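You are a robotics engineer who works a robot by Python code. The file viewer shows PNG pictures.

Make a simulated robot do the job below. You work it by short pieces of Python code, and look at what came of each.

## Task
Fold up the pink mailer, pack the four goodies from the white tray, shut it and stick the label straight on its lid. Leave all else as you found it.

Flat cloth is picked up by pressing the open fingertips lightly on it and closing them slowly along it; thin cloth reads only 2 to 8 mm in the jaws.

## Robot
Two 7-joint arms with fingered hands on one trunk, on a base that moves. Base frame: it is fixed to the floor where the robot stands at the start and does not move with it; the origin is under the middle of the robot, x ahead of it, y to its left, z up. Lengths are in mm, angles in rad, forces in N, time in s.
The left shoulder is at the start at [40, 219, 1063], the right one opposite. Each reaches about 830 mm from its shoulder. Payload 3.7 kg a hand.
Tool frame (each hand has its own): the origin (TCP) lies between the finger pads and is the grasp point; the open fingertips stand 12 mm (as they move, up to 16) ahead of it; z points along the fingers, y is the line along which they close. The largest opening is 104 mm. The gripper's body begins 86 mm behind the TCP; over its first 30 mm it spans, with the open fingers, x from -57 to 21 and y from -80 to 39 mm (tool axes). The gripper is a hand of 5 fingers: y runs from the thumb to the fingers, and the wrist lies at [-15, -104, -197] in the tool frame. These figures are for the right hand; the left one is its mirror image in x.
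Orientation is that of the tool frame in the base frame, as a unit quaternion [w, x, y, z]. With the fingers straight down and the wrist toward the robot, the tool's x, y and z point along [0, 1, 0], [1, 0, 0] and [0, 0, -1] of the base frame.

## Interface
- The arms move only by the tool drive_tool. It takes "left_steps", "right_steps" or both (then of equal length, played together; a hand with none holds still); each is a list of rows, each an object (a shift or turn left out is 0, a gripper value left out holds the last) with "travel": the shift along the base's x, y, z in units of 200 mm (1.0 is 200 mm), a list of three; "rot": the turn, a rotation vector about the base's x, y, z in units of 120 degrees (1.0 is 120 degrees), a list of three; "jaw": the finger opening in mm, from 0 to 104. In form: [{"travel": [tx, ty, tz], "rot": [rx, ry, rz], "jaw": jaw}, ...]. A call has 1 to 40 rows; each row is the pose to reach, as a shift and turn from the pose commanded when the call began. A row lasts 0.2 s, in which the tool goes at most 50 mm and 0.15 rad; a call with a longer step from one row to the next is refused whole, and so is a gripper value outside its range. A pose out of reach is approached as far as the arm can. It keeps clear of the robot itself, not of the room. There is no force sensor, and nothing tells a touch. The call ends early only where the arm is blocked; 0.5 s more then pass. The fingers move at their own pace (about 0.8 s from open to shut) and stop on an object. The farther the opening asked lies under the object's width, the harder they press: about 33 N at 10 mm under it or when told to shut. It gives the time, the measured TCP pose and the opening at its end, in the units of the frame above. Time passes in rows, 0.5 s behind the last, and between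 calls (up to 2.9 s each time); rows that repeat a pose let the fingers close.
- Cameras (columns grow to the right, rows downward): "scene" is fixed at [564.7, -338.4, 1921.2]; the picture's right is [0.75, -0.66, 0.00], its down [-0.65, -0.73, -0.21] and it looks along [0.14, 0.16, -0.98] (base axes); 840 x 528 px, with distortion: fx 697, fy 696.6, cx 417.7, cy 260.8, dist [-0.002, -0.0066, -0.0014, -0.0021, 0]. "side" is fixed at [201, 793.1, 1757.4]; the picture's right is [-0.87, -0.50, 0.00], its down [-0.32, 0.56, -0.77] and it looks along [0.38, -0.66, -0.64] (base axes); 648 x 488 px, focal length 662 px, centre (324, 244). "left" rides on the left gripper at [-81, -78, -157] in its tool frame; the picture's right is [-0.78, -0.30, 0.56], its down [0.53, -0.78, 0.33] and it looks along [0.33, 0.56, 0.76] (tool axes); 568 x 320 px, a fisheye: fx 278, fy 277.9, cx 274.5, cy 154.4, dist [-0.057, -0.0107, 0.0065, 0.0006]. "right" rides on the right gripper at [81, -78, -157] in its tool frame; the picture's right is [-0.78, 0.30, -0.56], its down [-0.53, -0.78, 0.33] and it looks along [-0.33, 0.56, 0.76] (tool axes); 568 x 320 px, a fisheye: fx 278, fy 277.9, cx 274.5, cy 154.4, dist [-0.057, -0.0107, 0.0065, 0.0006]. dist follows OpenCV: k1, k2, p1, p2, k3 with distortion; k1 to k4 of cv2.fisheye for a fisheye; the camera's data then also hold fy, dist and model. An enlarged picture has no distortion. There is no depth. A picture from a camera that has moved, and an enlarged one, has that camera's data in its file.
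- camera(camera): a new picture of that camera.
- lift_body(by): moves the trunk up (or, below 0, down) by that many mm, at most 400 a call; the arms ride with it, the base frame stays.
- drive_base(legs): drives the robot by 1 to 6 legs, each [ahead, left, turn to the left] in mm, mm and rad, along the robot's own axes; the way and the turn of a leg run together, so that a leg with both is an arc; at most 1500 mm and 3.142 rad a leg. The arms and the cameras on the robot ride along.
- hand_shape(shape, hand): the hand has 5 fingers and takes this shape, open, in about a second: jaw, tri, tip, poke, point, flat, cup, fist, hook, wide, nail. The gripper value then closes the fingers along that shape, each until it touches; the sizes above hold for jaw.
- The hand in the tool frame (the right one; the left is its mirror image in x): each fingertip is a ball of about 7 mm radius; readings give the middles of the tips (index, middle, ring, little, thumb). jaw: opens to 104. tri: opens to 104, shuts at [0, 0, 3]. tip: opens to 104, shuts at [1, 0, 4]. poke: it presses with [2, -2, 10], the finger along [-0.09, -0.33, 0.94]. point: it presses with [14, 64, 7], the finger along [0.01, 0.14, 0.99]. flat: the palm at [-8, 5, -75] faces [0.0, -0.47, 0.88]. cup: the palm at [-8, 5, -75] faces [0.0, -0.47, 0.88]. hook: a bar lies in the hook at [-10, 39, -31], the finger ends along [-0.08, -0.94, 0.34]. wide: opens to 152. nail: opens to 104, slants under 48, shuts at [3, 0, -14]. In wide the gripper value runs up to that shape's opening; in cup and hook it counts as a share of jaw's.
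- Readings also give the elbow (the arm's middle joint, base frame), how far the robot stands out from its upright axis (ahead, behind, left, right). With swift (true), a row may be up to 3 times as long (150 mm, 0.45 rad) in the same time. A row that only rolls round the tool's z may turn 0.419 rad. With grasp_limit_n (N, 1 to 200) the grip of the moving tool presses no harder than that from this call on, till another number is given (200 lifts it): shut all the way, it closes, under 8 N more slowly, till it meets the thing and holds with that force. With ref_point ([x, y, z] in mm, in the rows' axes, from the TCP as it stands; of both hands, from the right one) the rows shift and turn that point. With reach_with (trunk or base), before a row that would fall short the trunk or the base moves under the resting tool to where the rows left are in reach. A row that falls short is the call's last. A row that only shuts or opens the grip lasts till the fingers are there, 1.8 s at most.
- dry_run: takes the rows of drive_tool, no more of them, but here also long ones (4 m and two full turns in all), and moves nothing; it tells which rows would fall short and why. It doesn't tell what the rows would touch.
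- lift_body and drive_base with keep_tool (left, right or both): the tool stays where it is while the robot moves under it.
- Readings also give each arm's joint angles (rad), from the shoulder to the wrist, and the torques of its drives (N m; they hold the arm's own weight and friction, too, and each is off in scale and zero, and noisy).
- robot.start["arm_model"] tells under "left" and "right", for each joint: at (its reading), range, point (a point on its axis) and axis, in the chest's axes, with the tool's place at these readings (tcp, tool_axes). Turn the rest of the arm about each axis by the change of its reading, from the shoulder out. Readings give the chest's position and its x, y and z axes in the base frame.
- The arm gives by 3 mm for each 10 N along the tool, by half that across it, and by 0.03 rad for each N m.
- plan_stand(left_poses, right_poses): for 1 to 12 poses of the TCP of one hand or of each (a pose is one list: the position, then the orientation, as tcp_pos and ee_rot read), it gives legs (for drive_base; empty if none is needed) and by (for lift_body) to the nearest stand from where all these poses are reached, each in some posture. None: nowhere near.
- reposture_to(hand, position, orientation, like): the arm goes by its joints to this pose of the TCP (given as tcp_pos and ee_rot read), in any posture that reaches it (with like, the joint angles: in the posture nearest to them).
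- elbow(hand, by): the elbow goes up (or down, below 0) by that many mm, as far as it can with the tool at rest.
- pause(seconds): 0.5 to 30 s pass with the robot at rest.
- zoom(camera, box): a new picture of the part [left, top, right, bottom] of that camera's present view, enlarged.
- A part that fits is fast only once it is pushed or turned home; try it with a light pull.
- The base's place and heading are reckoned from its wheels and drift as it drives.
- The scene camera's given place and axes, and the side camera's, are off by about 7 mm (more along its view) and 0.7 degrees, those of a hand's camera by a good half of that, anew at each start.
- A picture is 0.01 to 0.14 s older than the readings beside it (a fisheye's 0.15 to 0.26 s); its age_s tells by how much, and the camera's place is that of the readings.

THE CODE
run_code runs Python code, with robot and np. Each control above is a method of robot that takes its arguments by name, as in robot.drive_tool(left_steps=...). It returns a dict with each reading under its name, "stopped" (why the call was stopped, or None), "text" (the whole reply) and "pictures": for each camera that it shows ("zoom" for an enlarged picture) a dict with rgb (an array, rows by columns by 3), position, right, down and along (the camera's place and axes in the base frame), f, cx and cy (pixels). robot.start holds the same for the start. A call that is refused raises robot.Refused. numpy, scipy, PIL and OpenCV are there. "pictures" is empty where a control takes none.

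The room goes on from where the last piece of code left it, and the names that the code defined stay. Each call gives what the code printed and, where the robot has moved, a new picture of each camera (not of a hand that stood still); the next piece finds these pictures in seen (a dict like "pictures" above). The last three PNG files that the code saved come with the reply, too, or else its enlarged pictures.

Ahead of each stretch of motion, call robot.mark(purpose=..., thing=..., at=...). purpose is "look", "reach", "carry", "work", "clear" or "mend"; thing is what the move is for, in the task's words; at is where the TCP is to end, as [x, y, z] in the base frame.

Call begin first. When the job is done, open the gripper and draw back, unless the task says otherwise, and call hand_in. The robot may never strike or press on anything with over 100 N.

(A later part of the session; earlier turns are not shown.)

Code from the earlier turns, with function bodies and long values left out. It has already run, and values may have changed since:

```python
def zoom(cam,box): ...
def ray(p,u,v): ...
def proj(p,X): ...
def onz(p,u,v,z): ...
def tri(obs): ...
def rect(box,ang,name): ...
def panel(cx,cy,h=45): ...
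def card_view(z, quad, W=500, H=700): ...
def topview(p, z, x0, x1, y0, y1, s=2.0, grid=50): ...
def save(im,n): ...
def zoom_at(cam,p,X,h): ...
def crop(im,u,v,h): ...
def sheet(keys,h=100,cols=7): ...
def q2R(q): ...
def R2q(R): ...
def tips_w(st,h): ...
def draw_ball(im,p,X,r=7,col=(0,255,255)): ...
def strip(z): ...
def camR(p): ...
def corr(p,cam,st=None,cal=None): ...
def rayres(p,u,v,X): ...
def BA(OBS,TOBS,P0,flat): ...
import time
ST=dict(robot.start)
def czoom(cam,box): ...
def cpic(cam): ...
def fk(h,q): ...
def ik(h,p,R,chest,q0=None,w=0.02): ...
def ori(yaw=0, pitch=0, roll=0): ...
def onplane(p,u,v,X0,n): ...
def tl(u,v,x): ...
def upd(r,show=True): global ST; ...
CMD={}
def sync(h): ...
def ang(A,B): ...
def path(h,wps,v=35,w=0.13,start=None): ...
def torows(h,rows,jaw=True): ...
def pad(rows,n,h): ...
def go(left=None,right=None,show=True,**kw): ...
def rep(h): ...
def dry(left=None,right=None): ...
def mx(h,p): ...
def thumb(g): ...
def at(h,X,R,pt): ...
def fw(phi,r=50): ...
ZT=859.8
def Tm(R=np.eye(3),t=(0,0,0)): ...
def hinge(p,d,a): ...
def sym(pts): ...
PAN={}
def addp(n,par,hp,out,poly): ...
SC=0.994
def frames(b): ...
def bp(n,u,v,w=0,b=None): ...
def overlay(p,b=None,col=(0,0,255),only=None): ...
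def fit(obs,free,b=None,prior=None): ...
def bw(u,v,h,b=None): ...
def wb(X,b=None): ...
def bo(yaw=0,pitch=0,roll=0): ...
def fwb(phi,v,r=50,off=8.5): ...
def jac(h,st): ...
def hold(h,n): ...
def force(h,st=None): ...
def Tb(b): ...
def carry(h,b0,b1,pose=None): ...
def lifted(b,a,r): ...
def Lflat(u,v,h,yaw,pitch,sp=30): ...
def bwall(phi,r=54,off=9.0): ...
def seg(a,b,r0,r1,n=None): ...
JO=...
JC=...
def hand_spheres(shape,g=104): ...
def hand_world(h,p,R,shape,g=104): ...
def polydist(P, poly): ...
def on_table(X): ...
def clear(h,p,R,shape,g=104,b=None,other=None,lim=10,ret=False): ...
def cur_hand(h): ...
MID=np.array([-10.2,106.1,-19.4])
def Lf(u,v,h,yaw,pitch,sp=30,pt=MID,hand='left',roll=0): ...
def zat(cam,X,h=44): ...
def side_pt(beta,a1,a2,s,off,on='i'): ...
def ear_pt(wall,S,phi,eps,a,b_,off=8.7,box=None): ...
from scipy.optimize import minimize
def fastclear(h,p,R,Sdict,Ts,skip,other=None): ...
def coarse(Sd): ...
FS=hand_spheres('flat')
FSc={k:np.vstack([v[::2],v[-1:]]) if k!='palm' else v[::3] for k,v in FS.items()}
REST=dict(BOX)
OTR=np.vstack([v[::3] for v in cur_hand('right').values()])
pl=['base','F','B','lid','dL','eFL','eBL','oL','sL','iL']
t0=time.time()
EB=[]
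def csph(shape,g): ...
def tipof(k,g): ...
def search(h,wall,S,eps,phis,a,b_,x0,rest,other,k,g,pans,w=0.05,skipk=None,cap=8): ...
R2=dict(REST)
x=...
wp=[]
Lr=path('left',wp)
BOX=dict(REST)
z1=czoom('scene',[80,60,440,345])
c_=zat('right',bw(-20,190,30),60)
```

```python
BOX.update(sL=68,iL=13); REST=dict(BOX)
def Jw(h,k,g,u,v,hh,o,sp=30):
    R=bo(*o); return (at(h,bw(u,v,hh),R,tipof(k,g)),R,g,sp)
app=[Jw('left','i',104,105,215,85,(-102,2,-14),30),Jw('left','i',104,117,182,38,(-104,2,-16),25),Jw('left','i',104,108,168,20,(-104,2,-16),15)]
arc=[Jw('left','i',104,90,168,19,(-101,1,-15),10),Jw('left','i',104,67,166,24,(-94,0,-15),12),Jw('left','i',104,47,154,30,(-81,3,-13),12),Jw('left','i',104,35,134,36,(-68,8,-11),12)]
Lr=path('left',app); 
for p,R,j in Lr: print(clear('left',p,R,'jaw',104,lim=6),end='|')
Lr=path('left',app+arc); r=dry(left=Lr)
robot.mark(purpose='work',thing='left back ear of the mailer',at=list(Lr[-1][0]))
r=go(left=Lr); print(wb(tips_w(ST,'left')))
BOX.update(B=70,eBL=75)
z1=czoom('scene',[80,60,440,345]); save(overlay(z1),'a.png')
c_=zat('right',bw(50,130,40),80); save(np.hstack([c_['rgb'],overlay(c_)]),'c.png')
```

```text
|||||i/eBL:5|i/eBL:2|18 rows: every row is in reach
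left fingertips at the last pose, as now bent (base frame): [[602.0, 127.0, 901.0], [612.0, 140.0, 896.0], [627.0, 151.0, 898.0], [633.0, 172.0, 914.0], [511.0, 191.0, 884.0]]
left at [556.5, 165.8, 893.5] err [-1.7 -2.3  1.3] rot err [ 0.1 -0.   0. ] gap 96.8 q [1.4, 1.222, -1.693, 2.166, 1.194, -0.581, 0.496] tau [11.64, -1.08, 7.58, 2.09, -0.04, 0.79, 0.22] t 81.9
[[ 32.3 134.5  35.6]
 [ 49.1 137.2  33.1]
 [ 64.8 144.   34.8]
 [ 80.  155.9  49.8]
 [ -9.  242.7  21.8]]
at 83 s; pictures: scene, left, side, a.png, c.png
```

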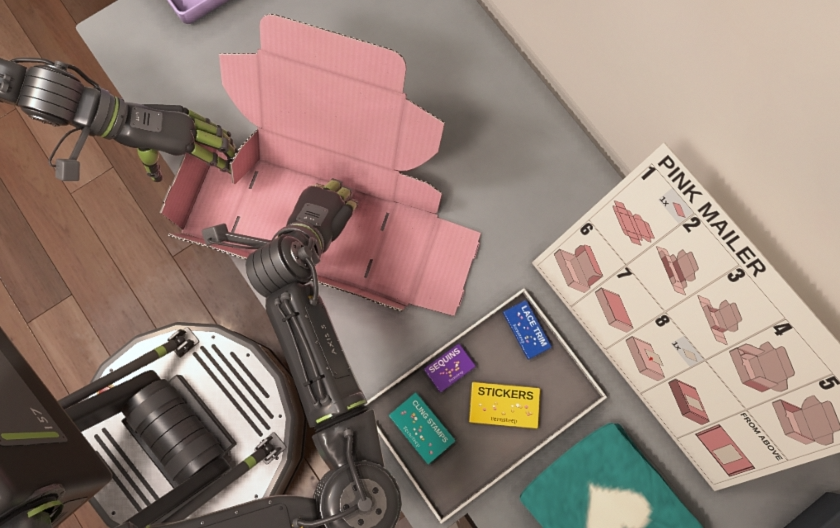

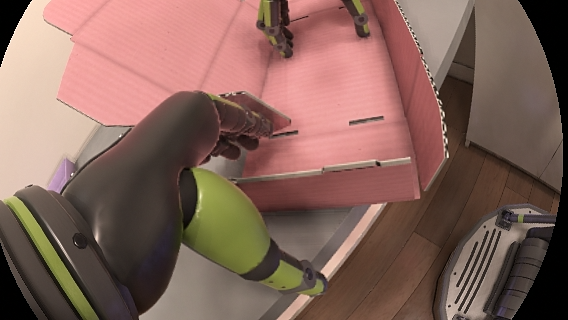

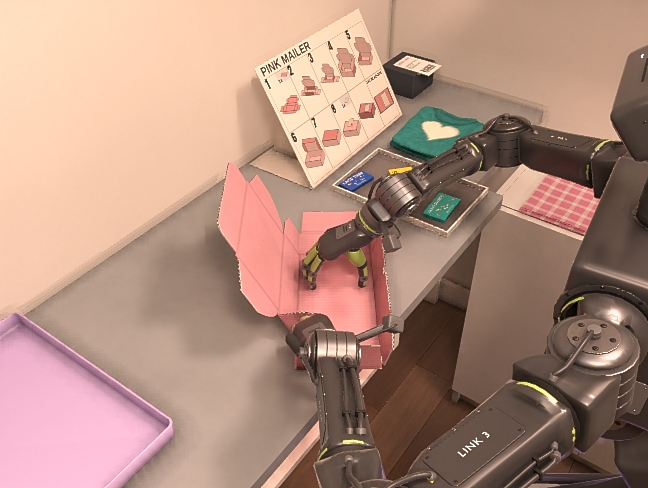

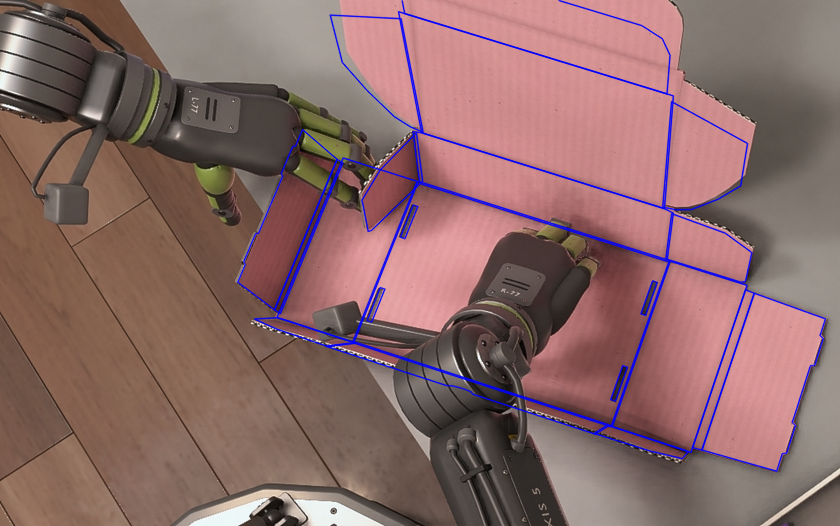

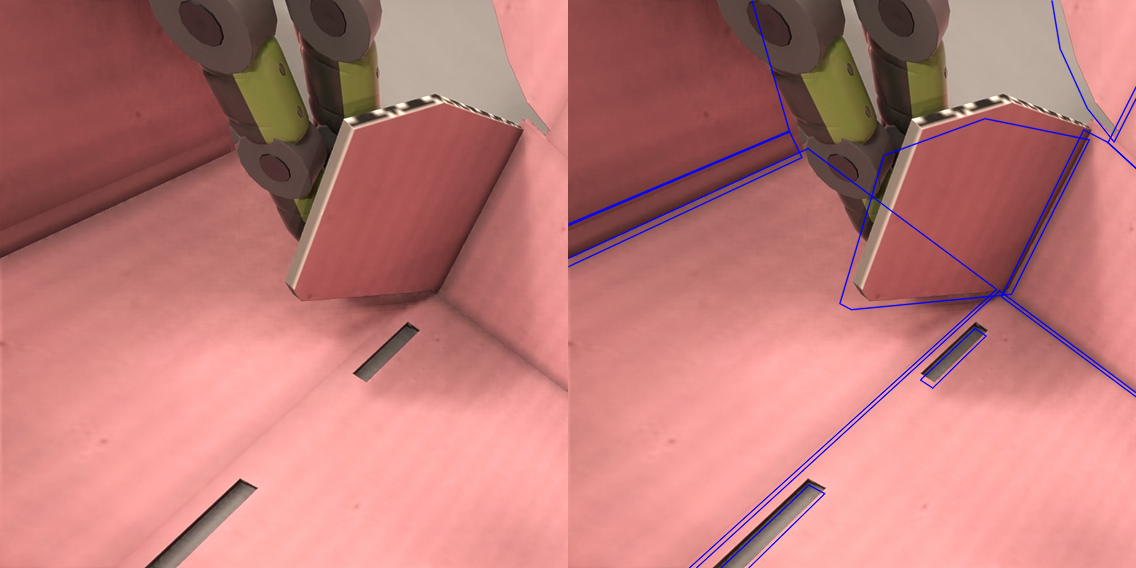

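```python
arc=[]
for eps,o in ((95,(-60,6,-12)),(116,(-50,2,-12)),(134,(-42,0,-12))):
    X,bb=ear_pt('B','L',61,eps,57,19); R=bo(*o); p=at('left',X,R,tipof('i',104)); arc.append((p,R,None,11)); print(wb(X),clear('left',p,R,'jaw',104,b=bb,lim=7,other=cur_hand('right')))
Lr=path('left',arc); r=dry(left=Lr)
robot.mark(purpose='work',thing='left back ear of the mailer',at=list(Lr[-1][0]))
r=go(left=Lr); print(wb(tips_w(ST,'left')))
BOX.update(B=58,eBL=132)
z1=czoom('scene',[80,60,440,345]); save(overlay(z1),'a.png')
c_=zat('right',bw(50,100,40),80); save(np.hstack([c_['rgb'],overlay(c_)]),'c.png')
```

```text
[ 34.7 115.1  43. ] i/eBL:0 m/eBL:5
[36.8 94.3 41.9] t/iL:-5 i/eBL:0 m/eBL:3
[43.8 78.2 38. ] i/eBL:0 m/eBL:0 r/eBL:2
7 rows: every row is in reach
left fingertips at the last pose, as now bent (base frame): [[638.0, 84.0, 902.0], [640.0, 100.0, 897.0], [644.0, 117.0, 897.0], [646.0, 136.0, 913.0], [521.0, 115.0, 902.0]]
left at [581.1, 103.6, 903.2] err [0.2 0.3 1.1] rot err [ 0.1 -0.1 -0. ] gap 98.8 q [1.431, 0.899, -1.623, 2.19, 0.852, -1.07, 1.332] tau [13.14, -0.98, 7.34, 1.69, -0.78, 0.47, 0.28] t 86.6
[[ 45.8  77.8  39.4]
 [ 56.4  90.1  35.2]
 [ 68.7 102.2  35.9]
 [ 79.4 118.1  51.1]
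 [-38.3 162.9  39.8]]
at 87 s; pictures: scene, left, side, a.png, c.png
```

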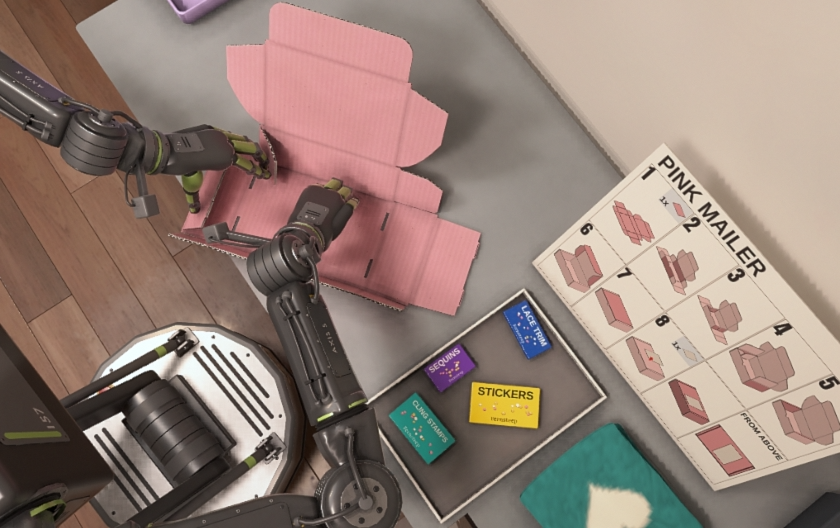

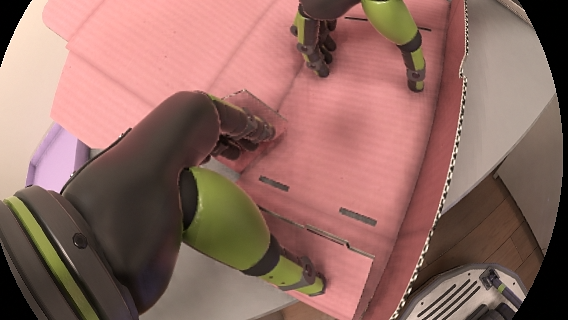

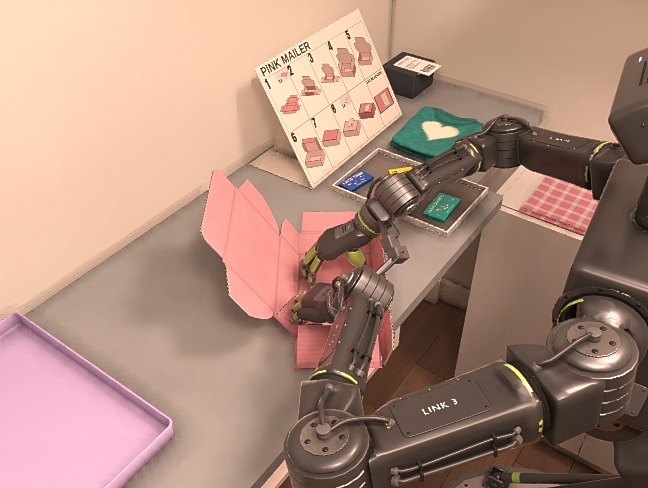

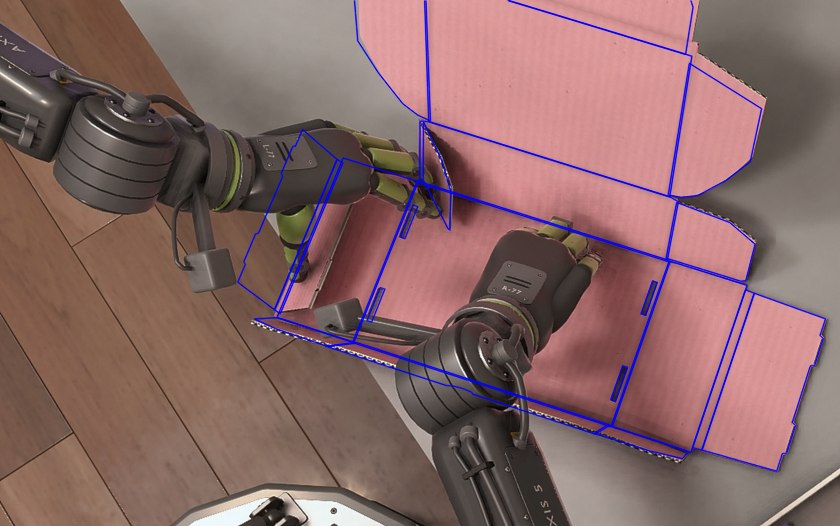

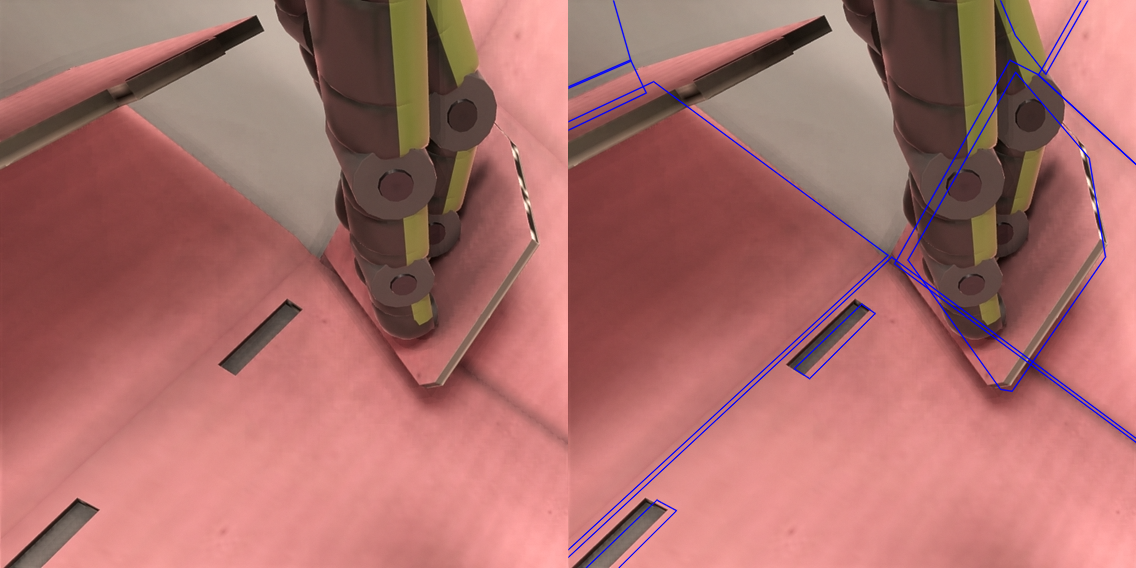

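```python
R2=dict(REST); R2['eBL']=65; OTR=np.vstack([v[::2] for v in cur_hand('right').values()])
FE=[]
for eps,phis,g,x0 in ((0,(80,73,90),90,(-50,30,0)),(25,(82,73,92),84,(-52,30,0)),(50,(82,73,92),76,(-55,30,0)),(75,(78,72,88),66,(-60,30,0)),(100,(74,68,80),54,(-62,30,0)),(118,(72,62,78),44,(-62,30,0)),(135,(70,58,75),36,(-62,30,0))):
    x,X,p,R,c=search('left','F','L',eps,phis,57,26,np.array(x0,float),R2,OTR,'t',g,pl); FE.append((p,R,g,12)); print(eps,x.round(),wb(X),c)
app=[Jw('left','i',104,35,112,45,(-56,4,-12),16),Jw('left','i',104,22,148,55,(-62,10,-10),18),Jw('left','t',104,-72,245,50,(-56,26,-4),25),Jw('left','t',98,-112,205,38,(-52,30,0),25),Jw('left','t',90,-106,170,27,(-50,30,0),18)]
Lr=path('left',app)
for p,R,j in Lr: print(clear('left',p,R,'jaw',j,b=R2,lim=6),end='|')
r=dry(left=path('left',app+FE))
```

```text
0 [-50.  30.   0.] [-88.6 168.   22.7] t/eFL:-0
25 [-51.  28.   2.] [-63.2 166.4  26.6] t/eFL:-0
50 [-55.  30.   0.] [-41.7 154.4  29.7] t/eFL:-0
75 [-60.  30.   0.] [-29.6 134.4  35. ] t/eFL:-0
100 [-62.  30.   0.] [-27.6 110.1  39.4] t/eFL:-0
118 [-62.  30.   0.] [-32.1  92.4  40.1] t/eFL:-0
135 [-62.  30.   0.] [-41.   77.4  38.9] t/eFL:-0
l/eBL:-5 r/eBL:-0 t/iL:3|t/iL:-11 r/eBL:-8 l/eBL:3|r/eBL:-5 m/eBL:-1|m/eBL:-6 i/eBL:-3|m/eBL:5 i/eBL:5||||||||23 rows: left hand would fall short: row 7, 8, 9, 10, 11, 12, 13, 14, 15 (row 7: joint 4 at its end (1 is at the shoulder); short by 18.0 mm and 0.105 rad; another posture of the arm reaches the last pose; with reach_with the robot looks for a place from which the rows are in reach)
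left fingertips at the last pose, as now bent (base frame): [[622.0, -3.0, 945.0], [631.0, 11.0, 943.0], [639.0, 26.0, 947.0], [638.0, 45.0, 963.0], [538.0, 54.0, 888.0]]
at 89 s; pictures: scene, right, left, side
```

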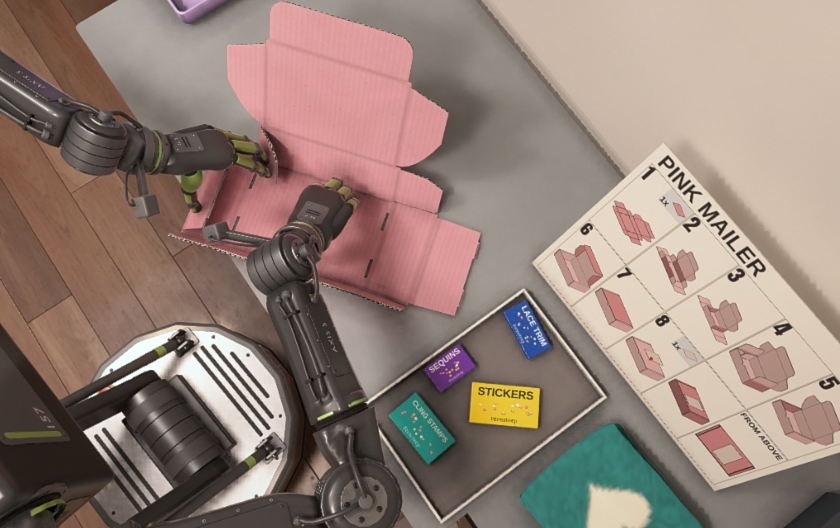

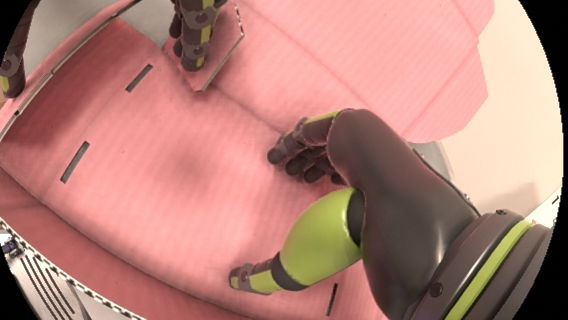

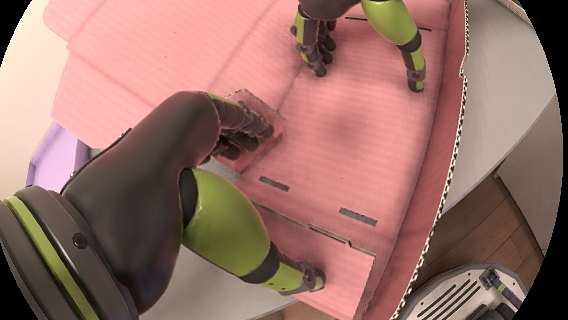

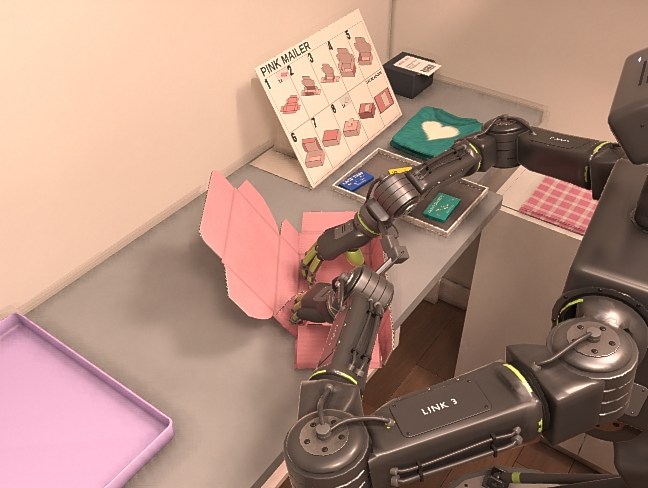

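```python
def wdist(h,p,R):
    c=np.array(ST['chest position']); A=np.array(ST['chest axes']).T; return np.linalg.norm(p+R@mx(h,[-15,-104,-197])-(c+A@[38,219 if h=='left' else -219,0]))
FE=[]
for eps,phis,g,x0 in ((0,(80,73,90),100,(-108,30,0)),(25,(82,73,92),100,(-105,28,0)),(50,(82,73,92),92,(-100,28,0)),(75,(78,72,88),80,(-95,30,0)),(100,(74,68,80),64,(-88,32,0)),(118,(72,62,78),52,(-84,34,0)),(135,(70,58,75),42,(-80,36,0))):
    x,X,p,R,c=search('left','F','L',eps,phis,57,26,np.array(x0,float),R2,OTR,'t',g,pl,w=0.12); FE.append((p,R,g,12)); print(eps,x.round(),wb(X),c,wdist('left',p,R).round())
app=[Jw('left','i',104,35,112,45,(-56,4,-12),16),Jw('left','i',104,26,152,58,(-72,6,-10),18),Jw('left','i',104,-5,156,92,(-88,18,-5),25),Jw('left','t',104,-85,235,48,(-102,28,0),25),Jw('left','t',100,-110,200,36,(-108,30,0),25),Jw('left','t',100,-106,170,27,(-108,30,0),18)]
Lr=path('left',app)
for p,R,j in Lr: print(clear('left',p,R,'jaw',j,b=R2,lim=6),wdist('left',p,R).round(),end='|')
r=dry(left=path('left',app+FE))
```

```text
0 [-105.   30.   10.] [-88.6 168.   22.7] t/eFL:-4 274.0
25 [-105.   28.    2.] [-63.2 166.4  26.6] t/eFL:-3 t/iL:7 312.0
50 [-99.  28.  -0.] [-41.7 154.4  29.7] t/eFL:-0 328.0
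75 [-95.  30.   0.] [-29.6 134.4  35. ] t/eFL:-0 334.0
100 [-88.  32.   0.] [-27.6 110.1  39.4] t/eFL:-0 326.0
118 [-84.  34.   0.] [-32.1  92.4  40.1] t/eFL:-0 320.0
135 [-80.  36.   0.] [-41.   77.4  38.9] t/eFL:-0 311.0
l/eBL:-6 r/eBL:0 t/iL:3 312.0|t/iL:-11 r/eBL:-8 l/eBL:2 309.0|r/eBL:-5 m/eBL:-1 308.0|m/eBL:-8 i/eBL:-3 312.0|i/eBL:1 m/eBL:2 317.0| 317.0| 315.0| 314.0| 308.0| 293.0| 276.0| 264.0| 263.0| 269.0| 275.0|t/eFL:3 289.0|28 rows: every row is in reach
left fingertips at the last pose, as now bent (base frame): [[602.0, -15.0, 950.0], [617.0, -7.0, 953.0], [629.0, 5.0, 956.0], [633.0, 25.0, 971.0], [547.0, 59.0, 887.0]]
at 91 s; pictures: scene, right, side
```

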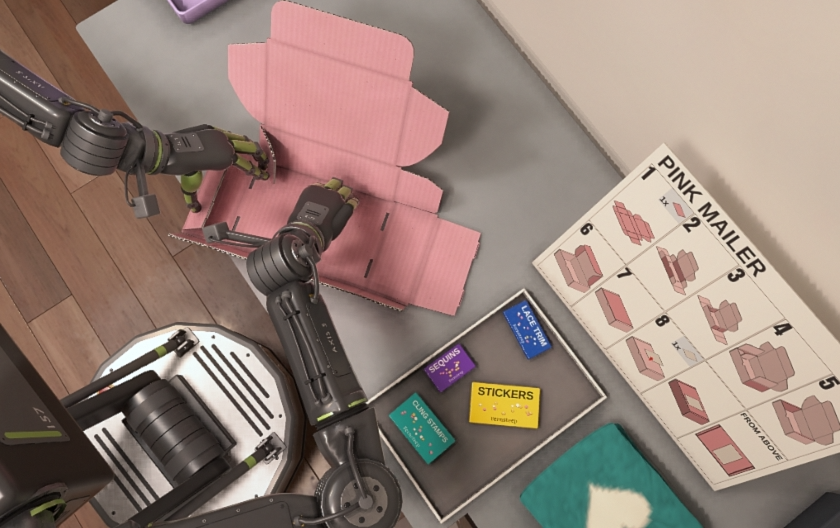

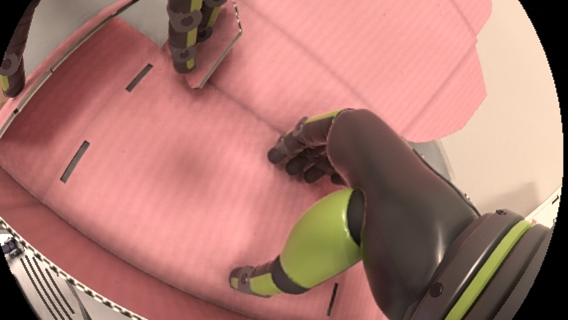

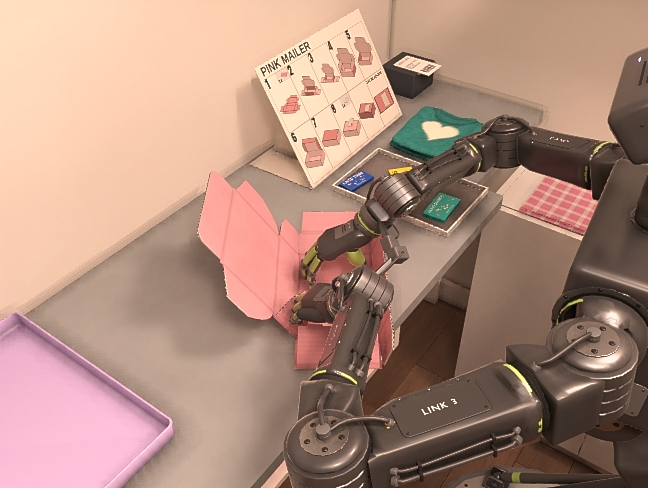

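```python
app[1]=Jw('left','i',104,27,158,56,(-76,6,-10),18); app[2]=Jw('left','i',104,-5,160,92,(-88,18,-5),25)
app[-1]=Jw('left','t',100,-106,170,27,(-106,30,6),18)
Lr=path('left',app)
robot.mark(purpose='reach',thing='left front ear of the mailer',at=list(Lr[-1][0]))
r=go(left=Lr); print(wb(tips_w(ST,'left')))
BOX=dict(R2)
z1=czoom('scene',[80,60,440,345]); save(overlay(z1),'a.png')
c_=zat('right',bw(30,130,40),80); save(np.hstack([c_['rgb'],overlay(c_)]),'c.png')
```

```text
left at [468.2, 40.2, 918.5] err [-1.3 -0.6 -0.9] rot err [-0.2  0.1  0.1] gap 96.8 q [1.222, 1.117, -1.667, 2.365, 1.1, -0.227, -0.038] tau [9.84, 0.71, 6.73, 3.51, -0.06, 0.87, 0.33] t 95.9
[[-146.1   78.2   81.9]
 [-129.9   72.6   82.2]
 [-113.3   69.4   88. ]
 [ -98.    77.1  105. ]
 [-108.3  170.9   25.5]]
at 96 s; pictures: scene, left, side, a.png, c.png
```

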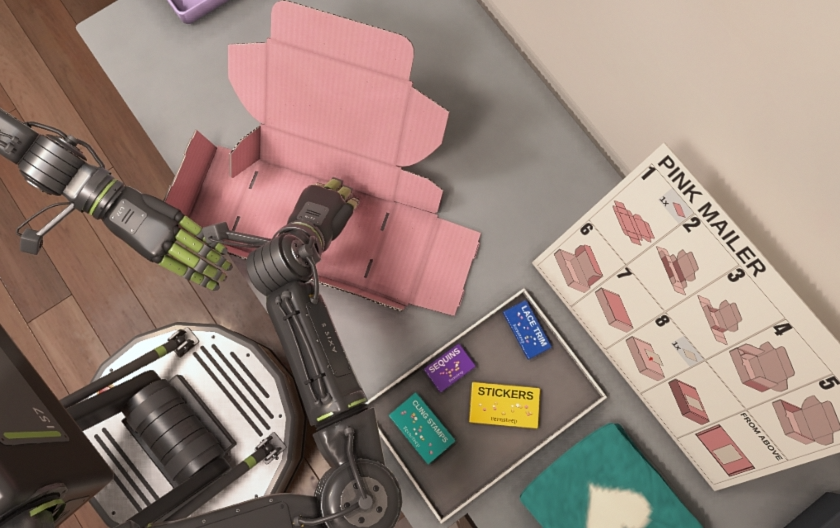

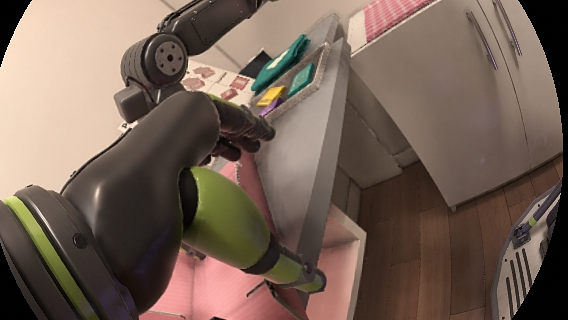

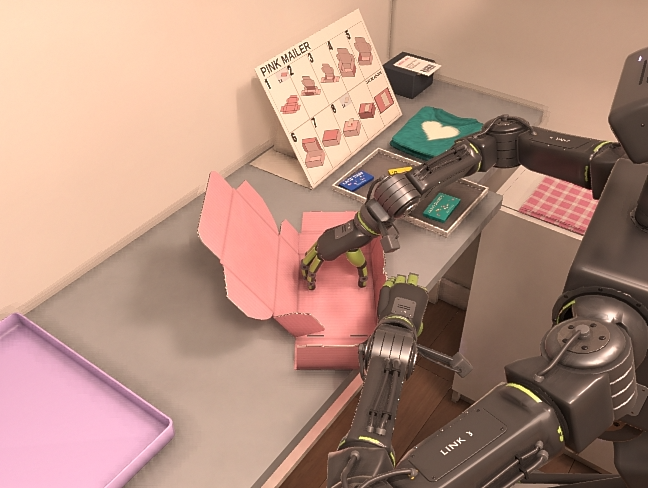

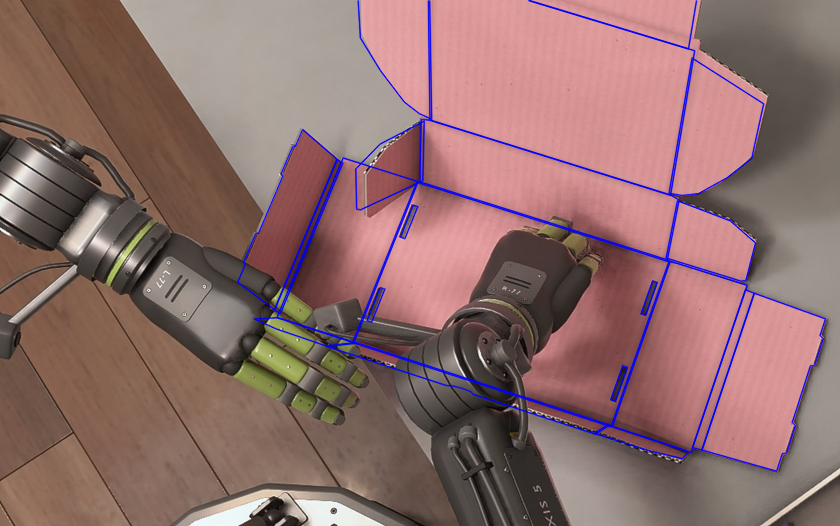

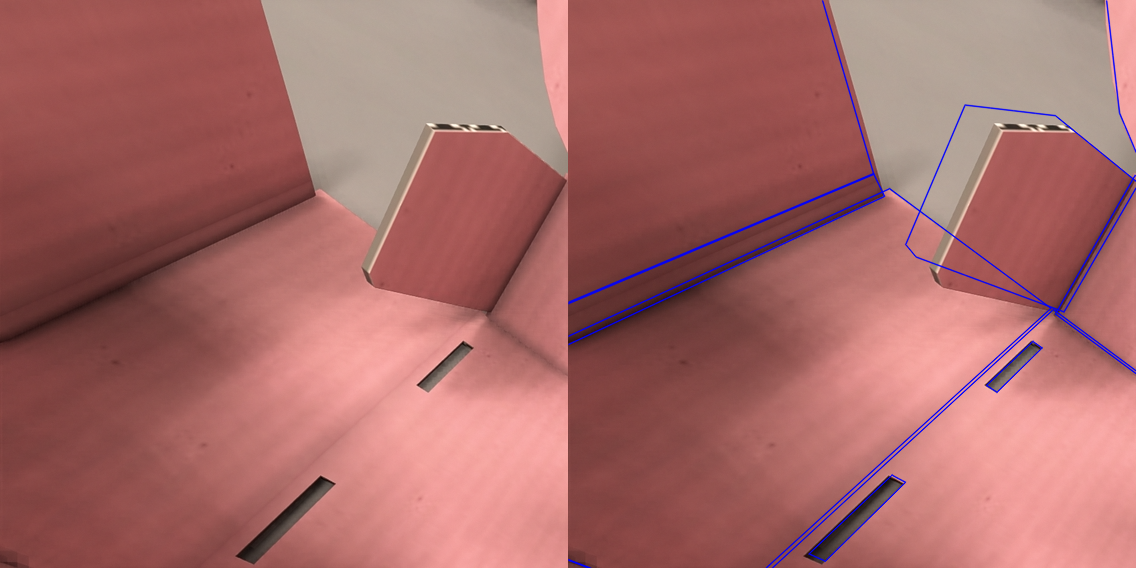

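```python
BOX['eBL']=73; BOX['B']=53.5
X,bb=ear_pt('F','L',70,129,57,26); R=bo(-82,35,0)
Lr=path('left',FE[:6]+[(at('left',X,R,tipof('t',46)),R,46,12)])
robot.mark(purpose='work',thing='left front ear of the mailer',at=list(Lr[-1][0]))
r=go(left=Lr); print(wb(tips_w(ST,'left')))
r=upd(robot.pause(seconds=12),False); print(wb(tips_w(ST,'left')))
BOX.update(F=70,eFL=129)
z1=czoom('scene',[80,60,440,345]); save(overlay(z1),'a.png')
c_=zat('left',bw(-50,90,40),80); save(np.hstack([c_['rgb'],overlay(c_)]),'c.png')
d_=zat('right',bw(-40,80,30),70); save(np.hstack([d_['rgb'],overlay(d_)]),'d.png')
```

```text
left at [577.5, 26.7, 923.9] err [-0.7 -1.9  2. ] rot err [0.1 0.3 0.2] gap 49.7 q [1.888, 0.693, -2.468, 2.197, 2.435, 0.62, -0.794] tau [13.99, -2.62, 6.92, 1.58, -0.58, 0.57, 0.37] t 98.8
[[-37.8  33.1  73.7]
 [-21.3  33.6  76. ]
 [ -6.3  39.6  76.1]
 [  8.9  47.1  88.2]
 [-40.2  84.5  39.3]]
[[-39.   30.1  77.2]
 [-21.8  32.2  75.9]
 [ -6.4  36.4  79.8]
 [  9.1  43.4  90.6]
 [-40.1  82.5  42.4]]
at 111 s; pictures: scene, left, side, a.png, c.png, d.png
```

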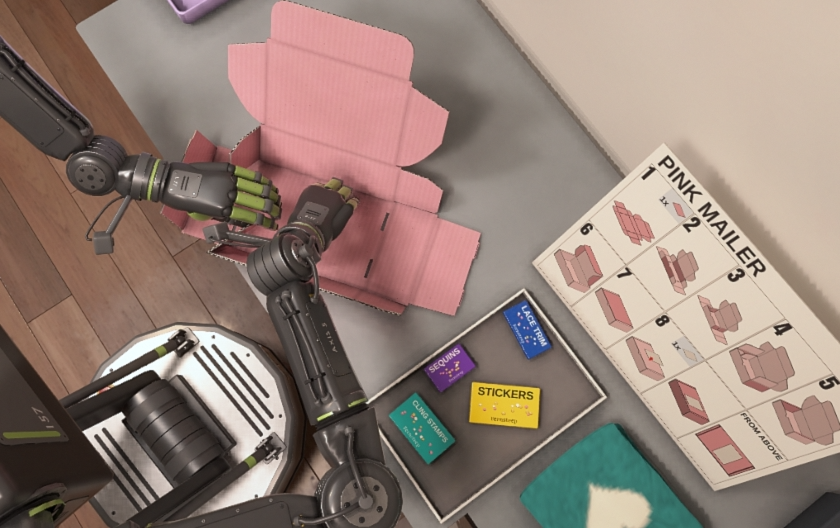

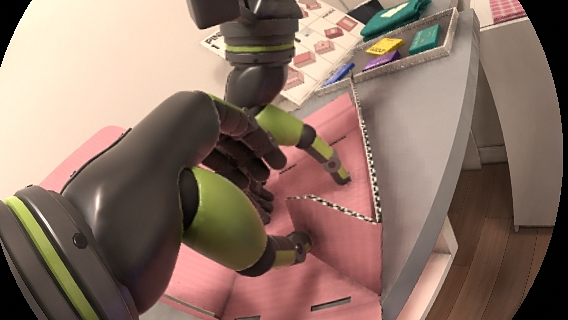

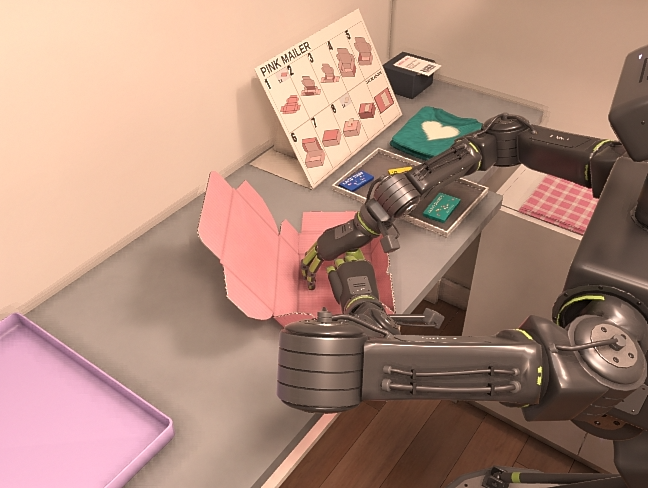

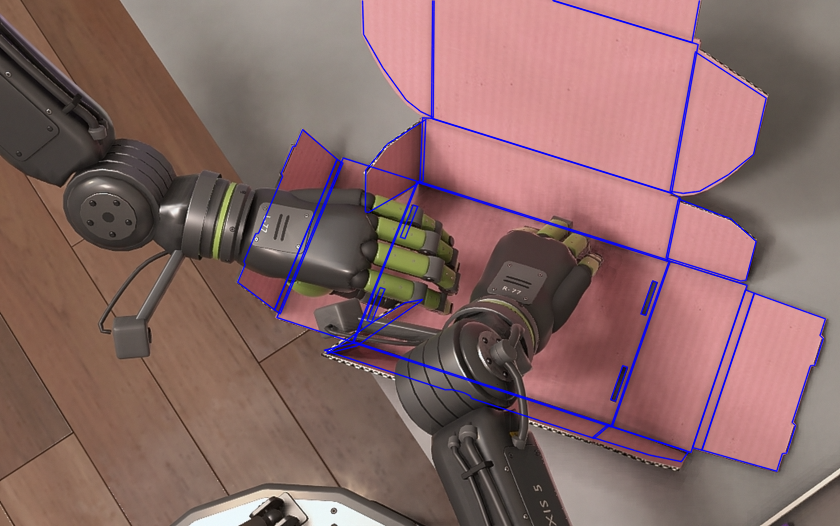

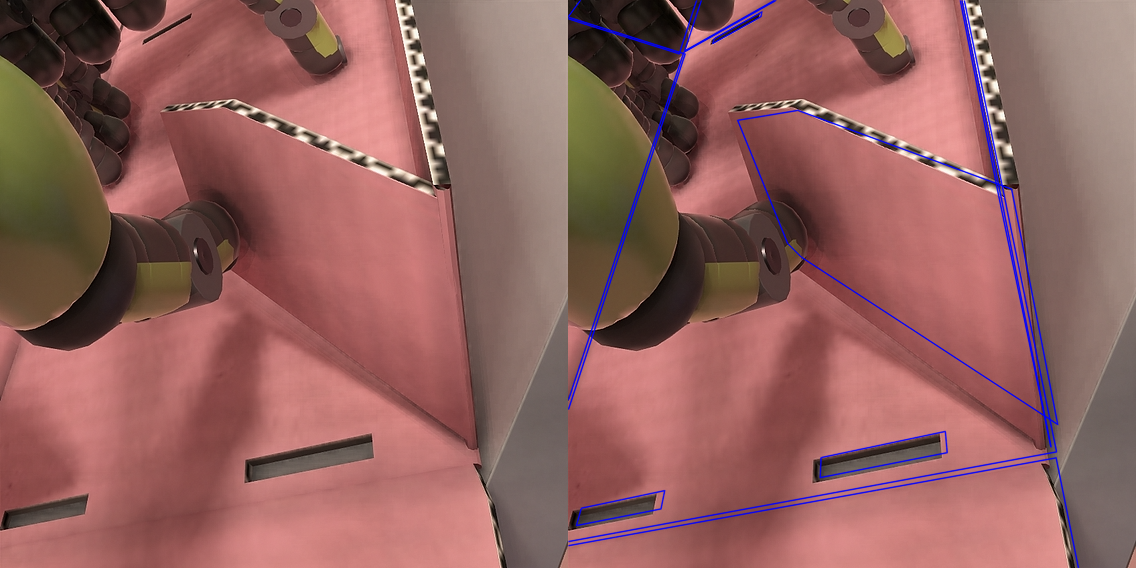

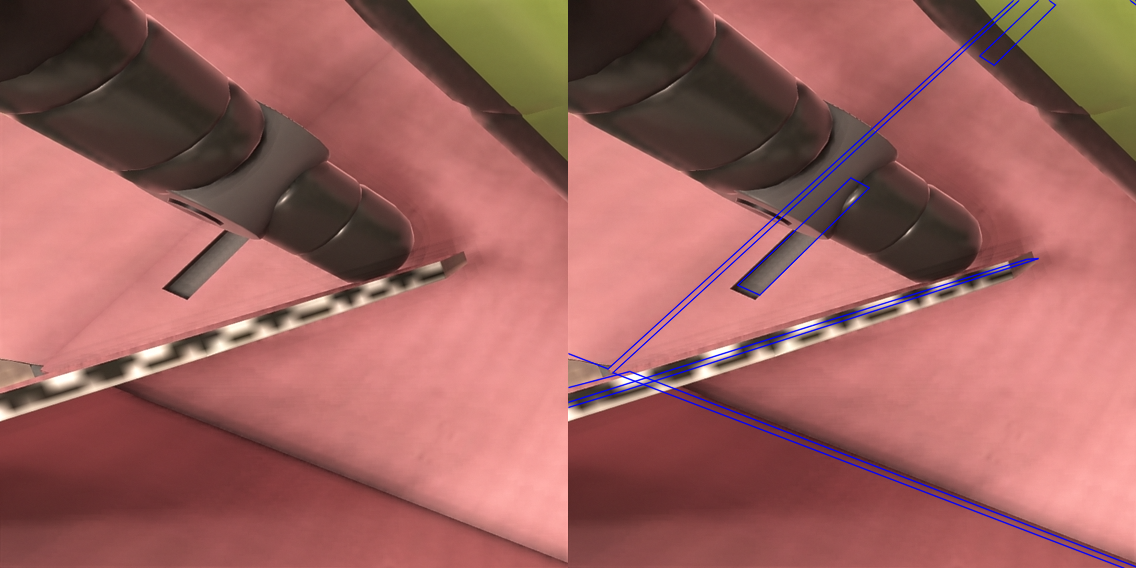

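```python
R3=dict(BOX); R3.update(F=72,eFL=70)
app=[FE[4][:3]+(16,),(FE[3][0]+bw(-3,8,0)-bw(0,0,0),FE[3][1],80,16),Jw('left','t',92,-52,160,30,(-98,30,0),16),Jw('left','t',100,-92,176,22,(-100,38,0),18),Jw('left','t',104,-100,200,-8,(-98,50,0),18),Jw('left','t',104,-75,205,-24,(-94,56,0),16),Jw('left','t',104,-58,176,-24,(-92,58,0),14)]
Lr=path('left',app)
for p,R,j in Lr: print(wb(p+R@tipof('t',j)).round(),clear('left',p,R,'jaw',j,b=R3,lim=6,other=cur_hand('right')),wdist('left',p,R).round())
r=dry(left=Lr)
```

```text
[-30. 103.  40.] t/eFL:-2 323.0
[-27. 123.  38.] t/eFL:-10 329.0
[-32. 142.  35.] t/eFL:1 328.0
[-43. 152.  32.]  320.0
[-56. 162.  29.] thenar/iL:5 311.0
[-73. 169.  26.] t/iL:-1 thenar/iL:1 298.0
[-88. 174.  23.] thenar/iL:4 t/iL:5 289.0
[-98. 182.  15.]  287.0
[-101.  196.   -1.]  297.0
[-96. 204. -13.]  312.0
[-81. 207. -22.] r/eFL:5 330.0
[-71. 202. -24.] r/eFL:1 m/eFL:3 341.0
[-64. 192. -24.] m/eFL:-5 r/eFL:0 i/eFL:2 347.0
[-58. 176. -24.] t/sL:-0 t/oL:-0 i/eFL:0 t/iL:2 palm/iL:3 353.0
14 rows: every row is in reach
left fingertips at the last pose, as now bent (base frame): [[516.0, 72.0, 914.0], [531.0, 79.0, 914.0], [544.0, 89.0, 917.0], [554.0, 105.0, 925.0], [505.0, 104.0, 863.0]]
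at 111 s; pictures: scene, side
```

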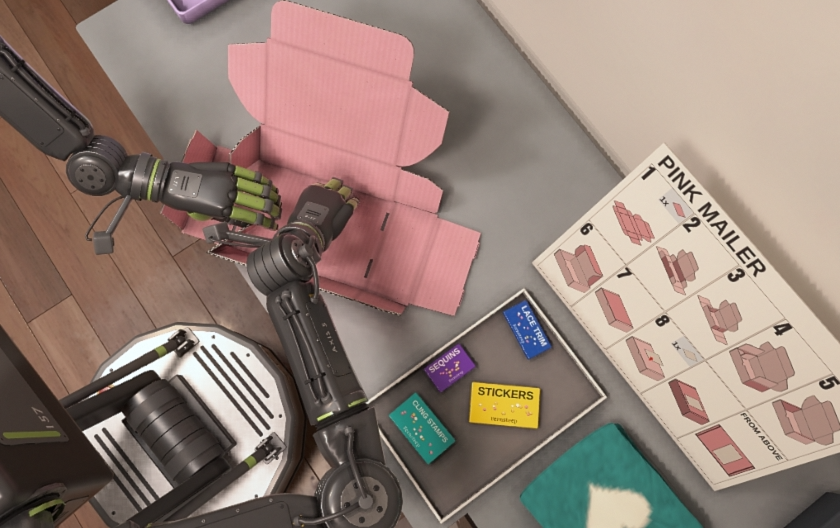

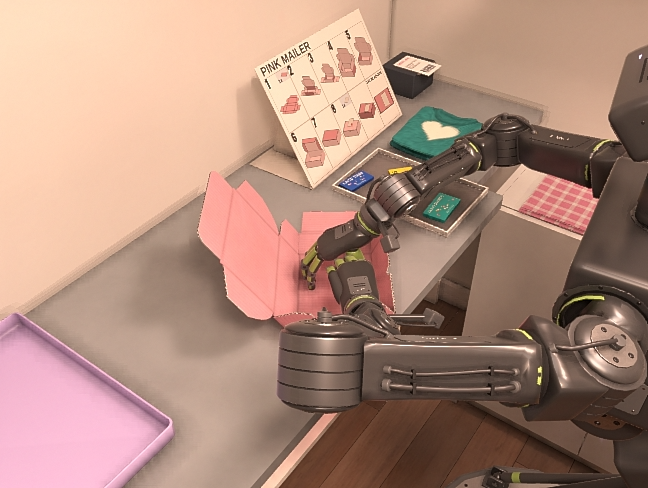

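```python
app=[FE[4][:3]+(16,),(FE[3][0]+bw(-3,8,0)-bw(0,0,0),FE[3][1],80,16),Jw('left','t',92,-52,156,32,(-98,29,0),16),Jw('left','t',100,-94,168,26,(-100,34,0),18),Jw('left','t',104,-102,200,-4,(-98,52,0),18),Jw('left','t',104,-76,205,-22,(-94,64,0),16),Jw('left','t',104,-60,180,-24,(-92,67,0),14)]
Lr=path('left',app)
for p,R,j in Lr[3:]: print(wb(p+R@tipof('t',j)).round(),clear('left',p,R,'jaw',j,b=R3,lim=6,other=cur_hand('right')))
RA=[]
for be,u,pt,s,off in ((0,-60,67,58,16),(15,-57,64,57,12),(30,-50,60,56,10),(50,-40,55,55,9.5),(70,-32,50,54,9.3),(85,-28,47,53,9.3),(97,-26,45,52,9.3)):
    v,h=side_pt(be,0,0,s,off,'o'); w=Jw('left','t',104,u,v,h,(-91,pt,0),11); RA.append(w); b=dict(R3); b.update(oL=be,eFL=max(70,be),eBL=max(73,be))
    print(be,round(v),round(h),clear('left',w[0],w[1],'jaw',104,b=b,lim=9,other=cur_hand('right')))
r=dry(left=path('left',app+RA))
```

```text
[-45. 151.  33.] 
[-59. 158.  31.] 
[-78. 162.  29.] 
[-93. 167.  26.] 
[-102.  177.   18.] 
[-104.  192.    5.] 
[-100.  202.   -7.] 
[-87. 208. -16.] 
[-76. 205. -22.] 
[-67. 196. -23.] 
[-60. 180. -24.] m/eFL:6 t/oL:6 t/sL:6
0 173 -17 t/oL:-4 t/sL:-4 t/iL:-0
15 173 2 t/oL:-4 t/sL:-4 t/iL:1
30 169 18 t/sL:-3 t/oL:-3 t/iL:3
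50 158 35 t/oL:-0 t/sL:-0 t/iL:7
70 143 46 t/oL:0 t/eFL:1 t/sL:3
85 129 51 t/oL:0 t/eFL:3 t/sL:6
97 118 52 t/oL:0 t/eFL:6 t/sL:8
25 rows: every row is in reach
left fingertips at the last pose, as now bent (base frame): [[581.0, 25.0, 977.0], [596.0, 33.0, 976.0], [609.0, 42.0, 980.0], [620.0, 56.0, 990.0], [565.0, 66.0, 935.0]]
at 111 s; pictures: scene, side
```

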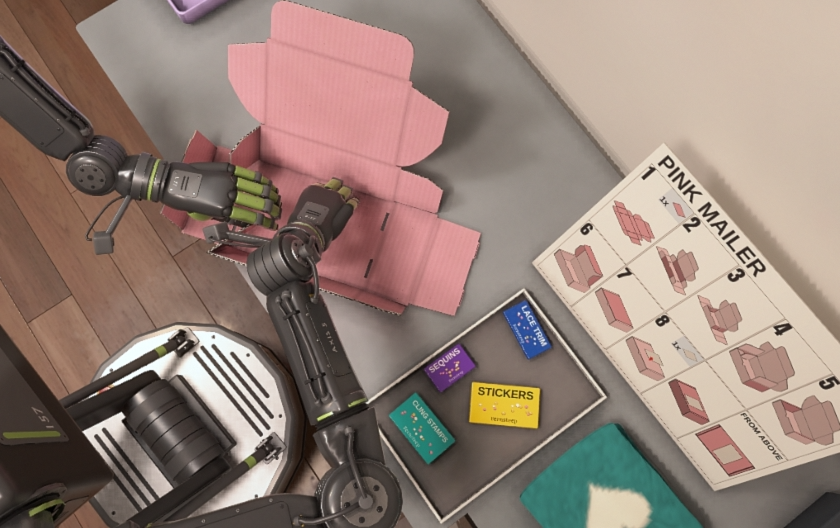

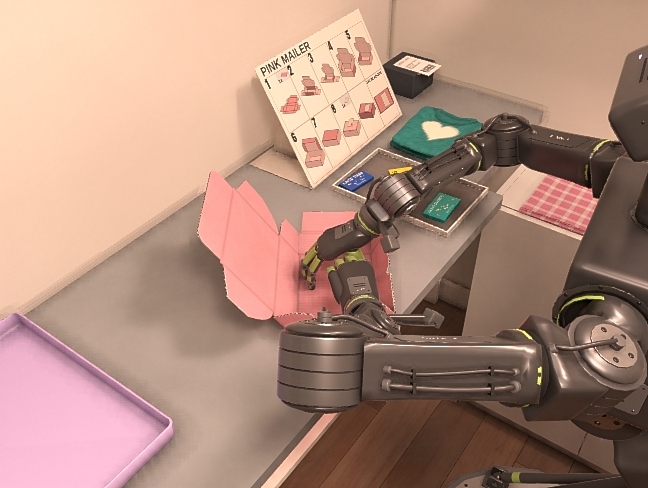

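```python
robot.mark(purpose='reach',thing='left side wall of the mailer',at=list(Lr[-1][0]))
r=go(left=Lr); print(wb(tips_w(ST,'left')))
BOX=dict(R3)
z1=czoom('scene',[80,60,440,345]); save(overlay(z1),'a.png')
d_=zat('right',bw(-10,130,30),110); save(np.hstack([d_['rgb'],overlay(d_)]),'d.png')
c_=zat('left',bw(-50,150,20),80); save(np.hstack([c_['rgb'],overlay(c_)]),'c.png')
```

```text
left at [503.5, 102.7, 894.9] err [-1.9  1.1  1.5] rot err [-0.2  0.  -0.2] gap 102.7 q [1.121, 1.115, -2.098, 1.97, 0.997, 0.962, -0.093] tau [10.21, 2.07, 5.61, 4.13, 0.0, 0.88, 0.23] t 114.1
[[-68.9 135.6  84.3]
 [-51.8 133.8  85.2]
 [-35.5 137.2  87. ]
 [-19.3 154.8  92.6]
 [-61.5 181.9 -22.9]]
at 114 s; pictures: scene, left, side, a.png, d.png, c.png
```

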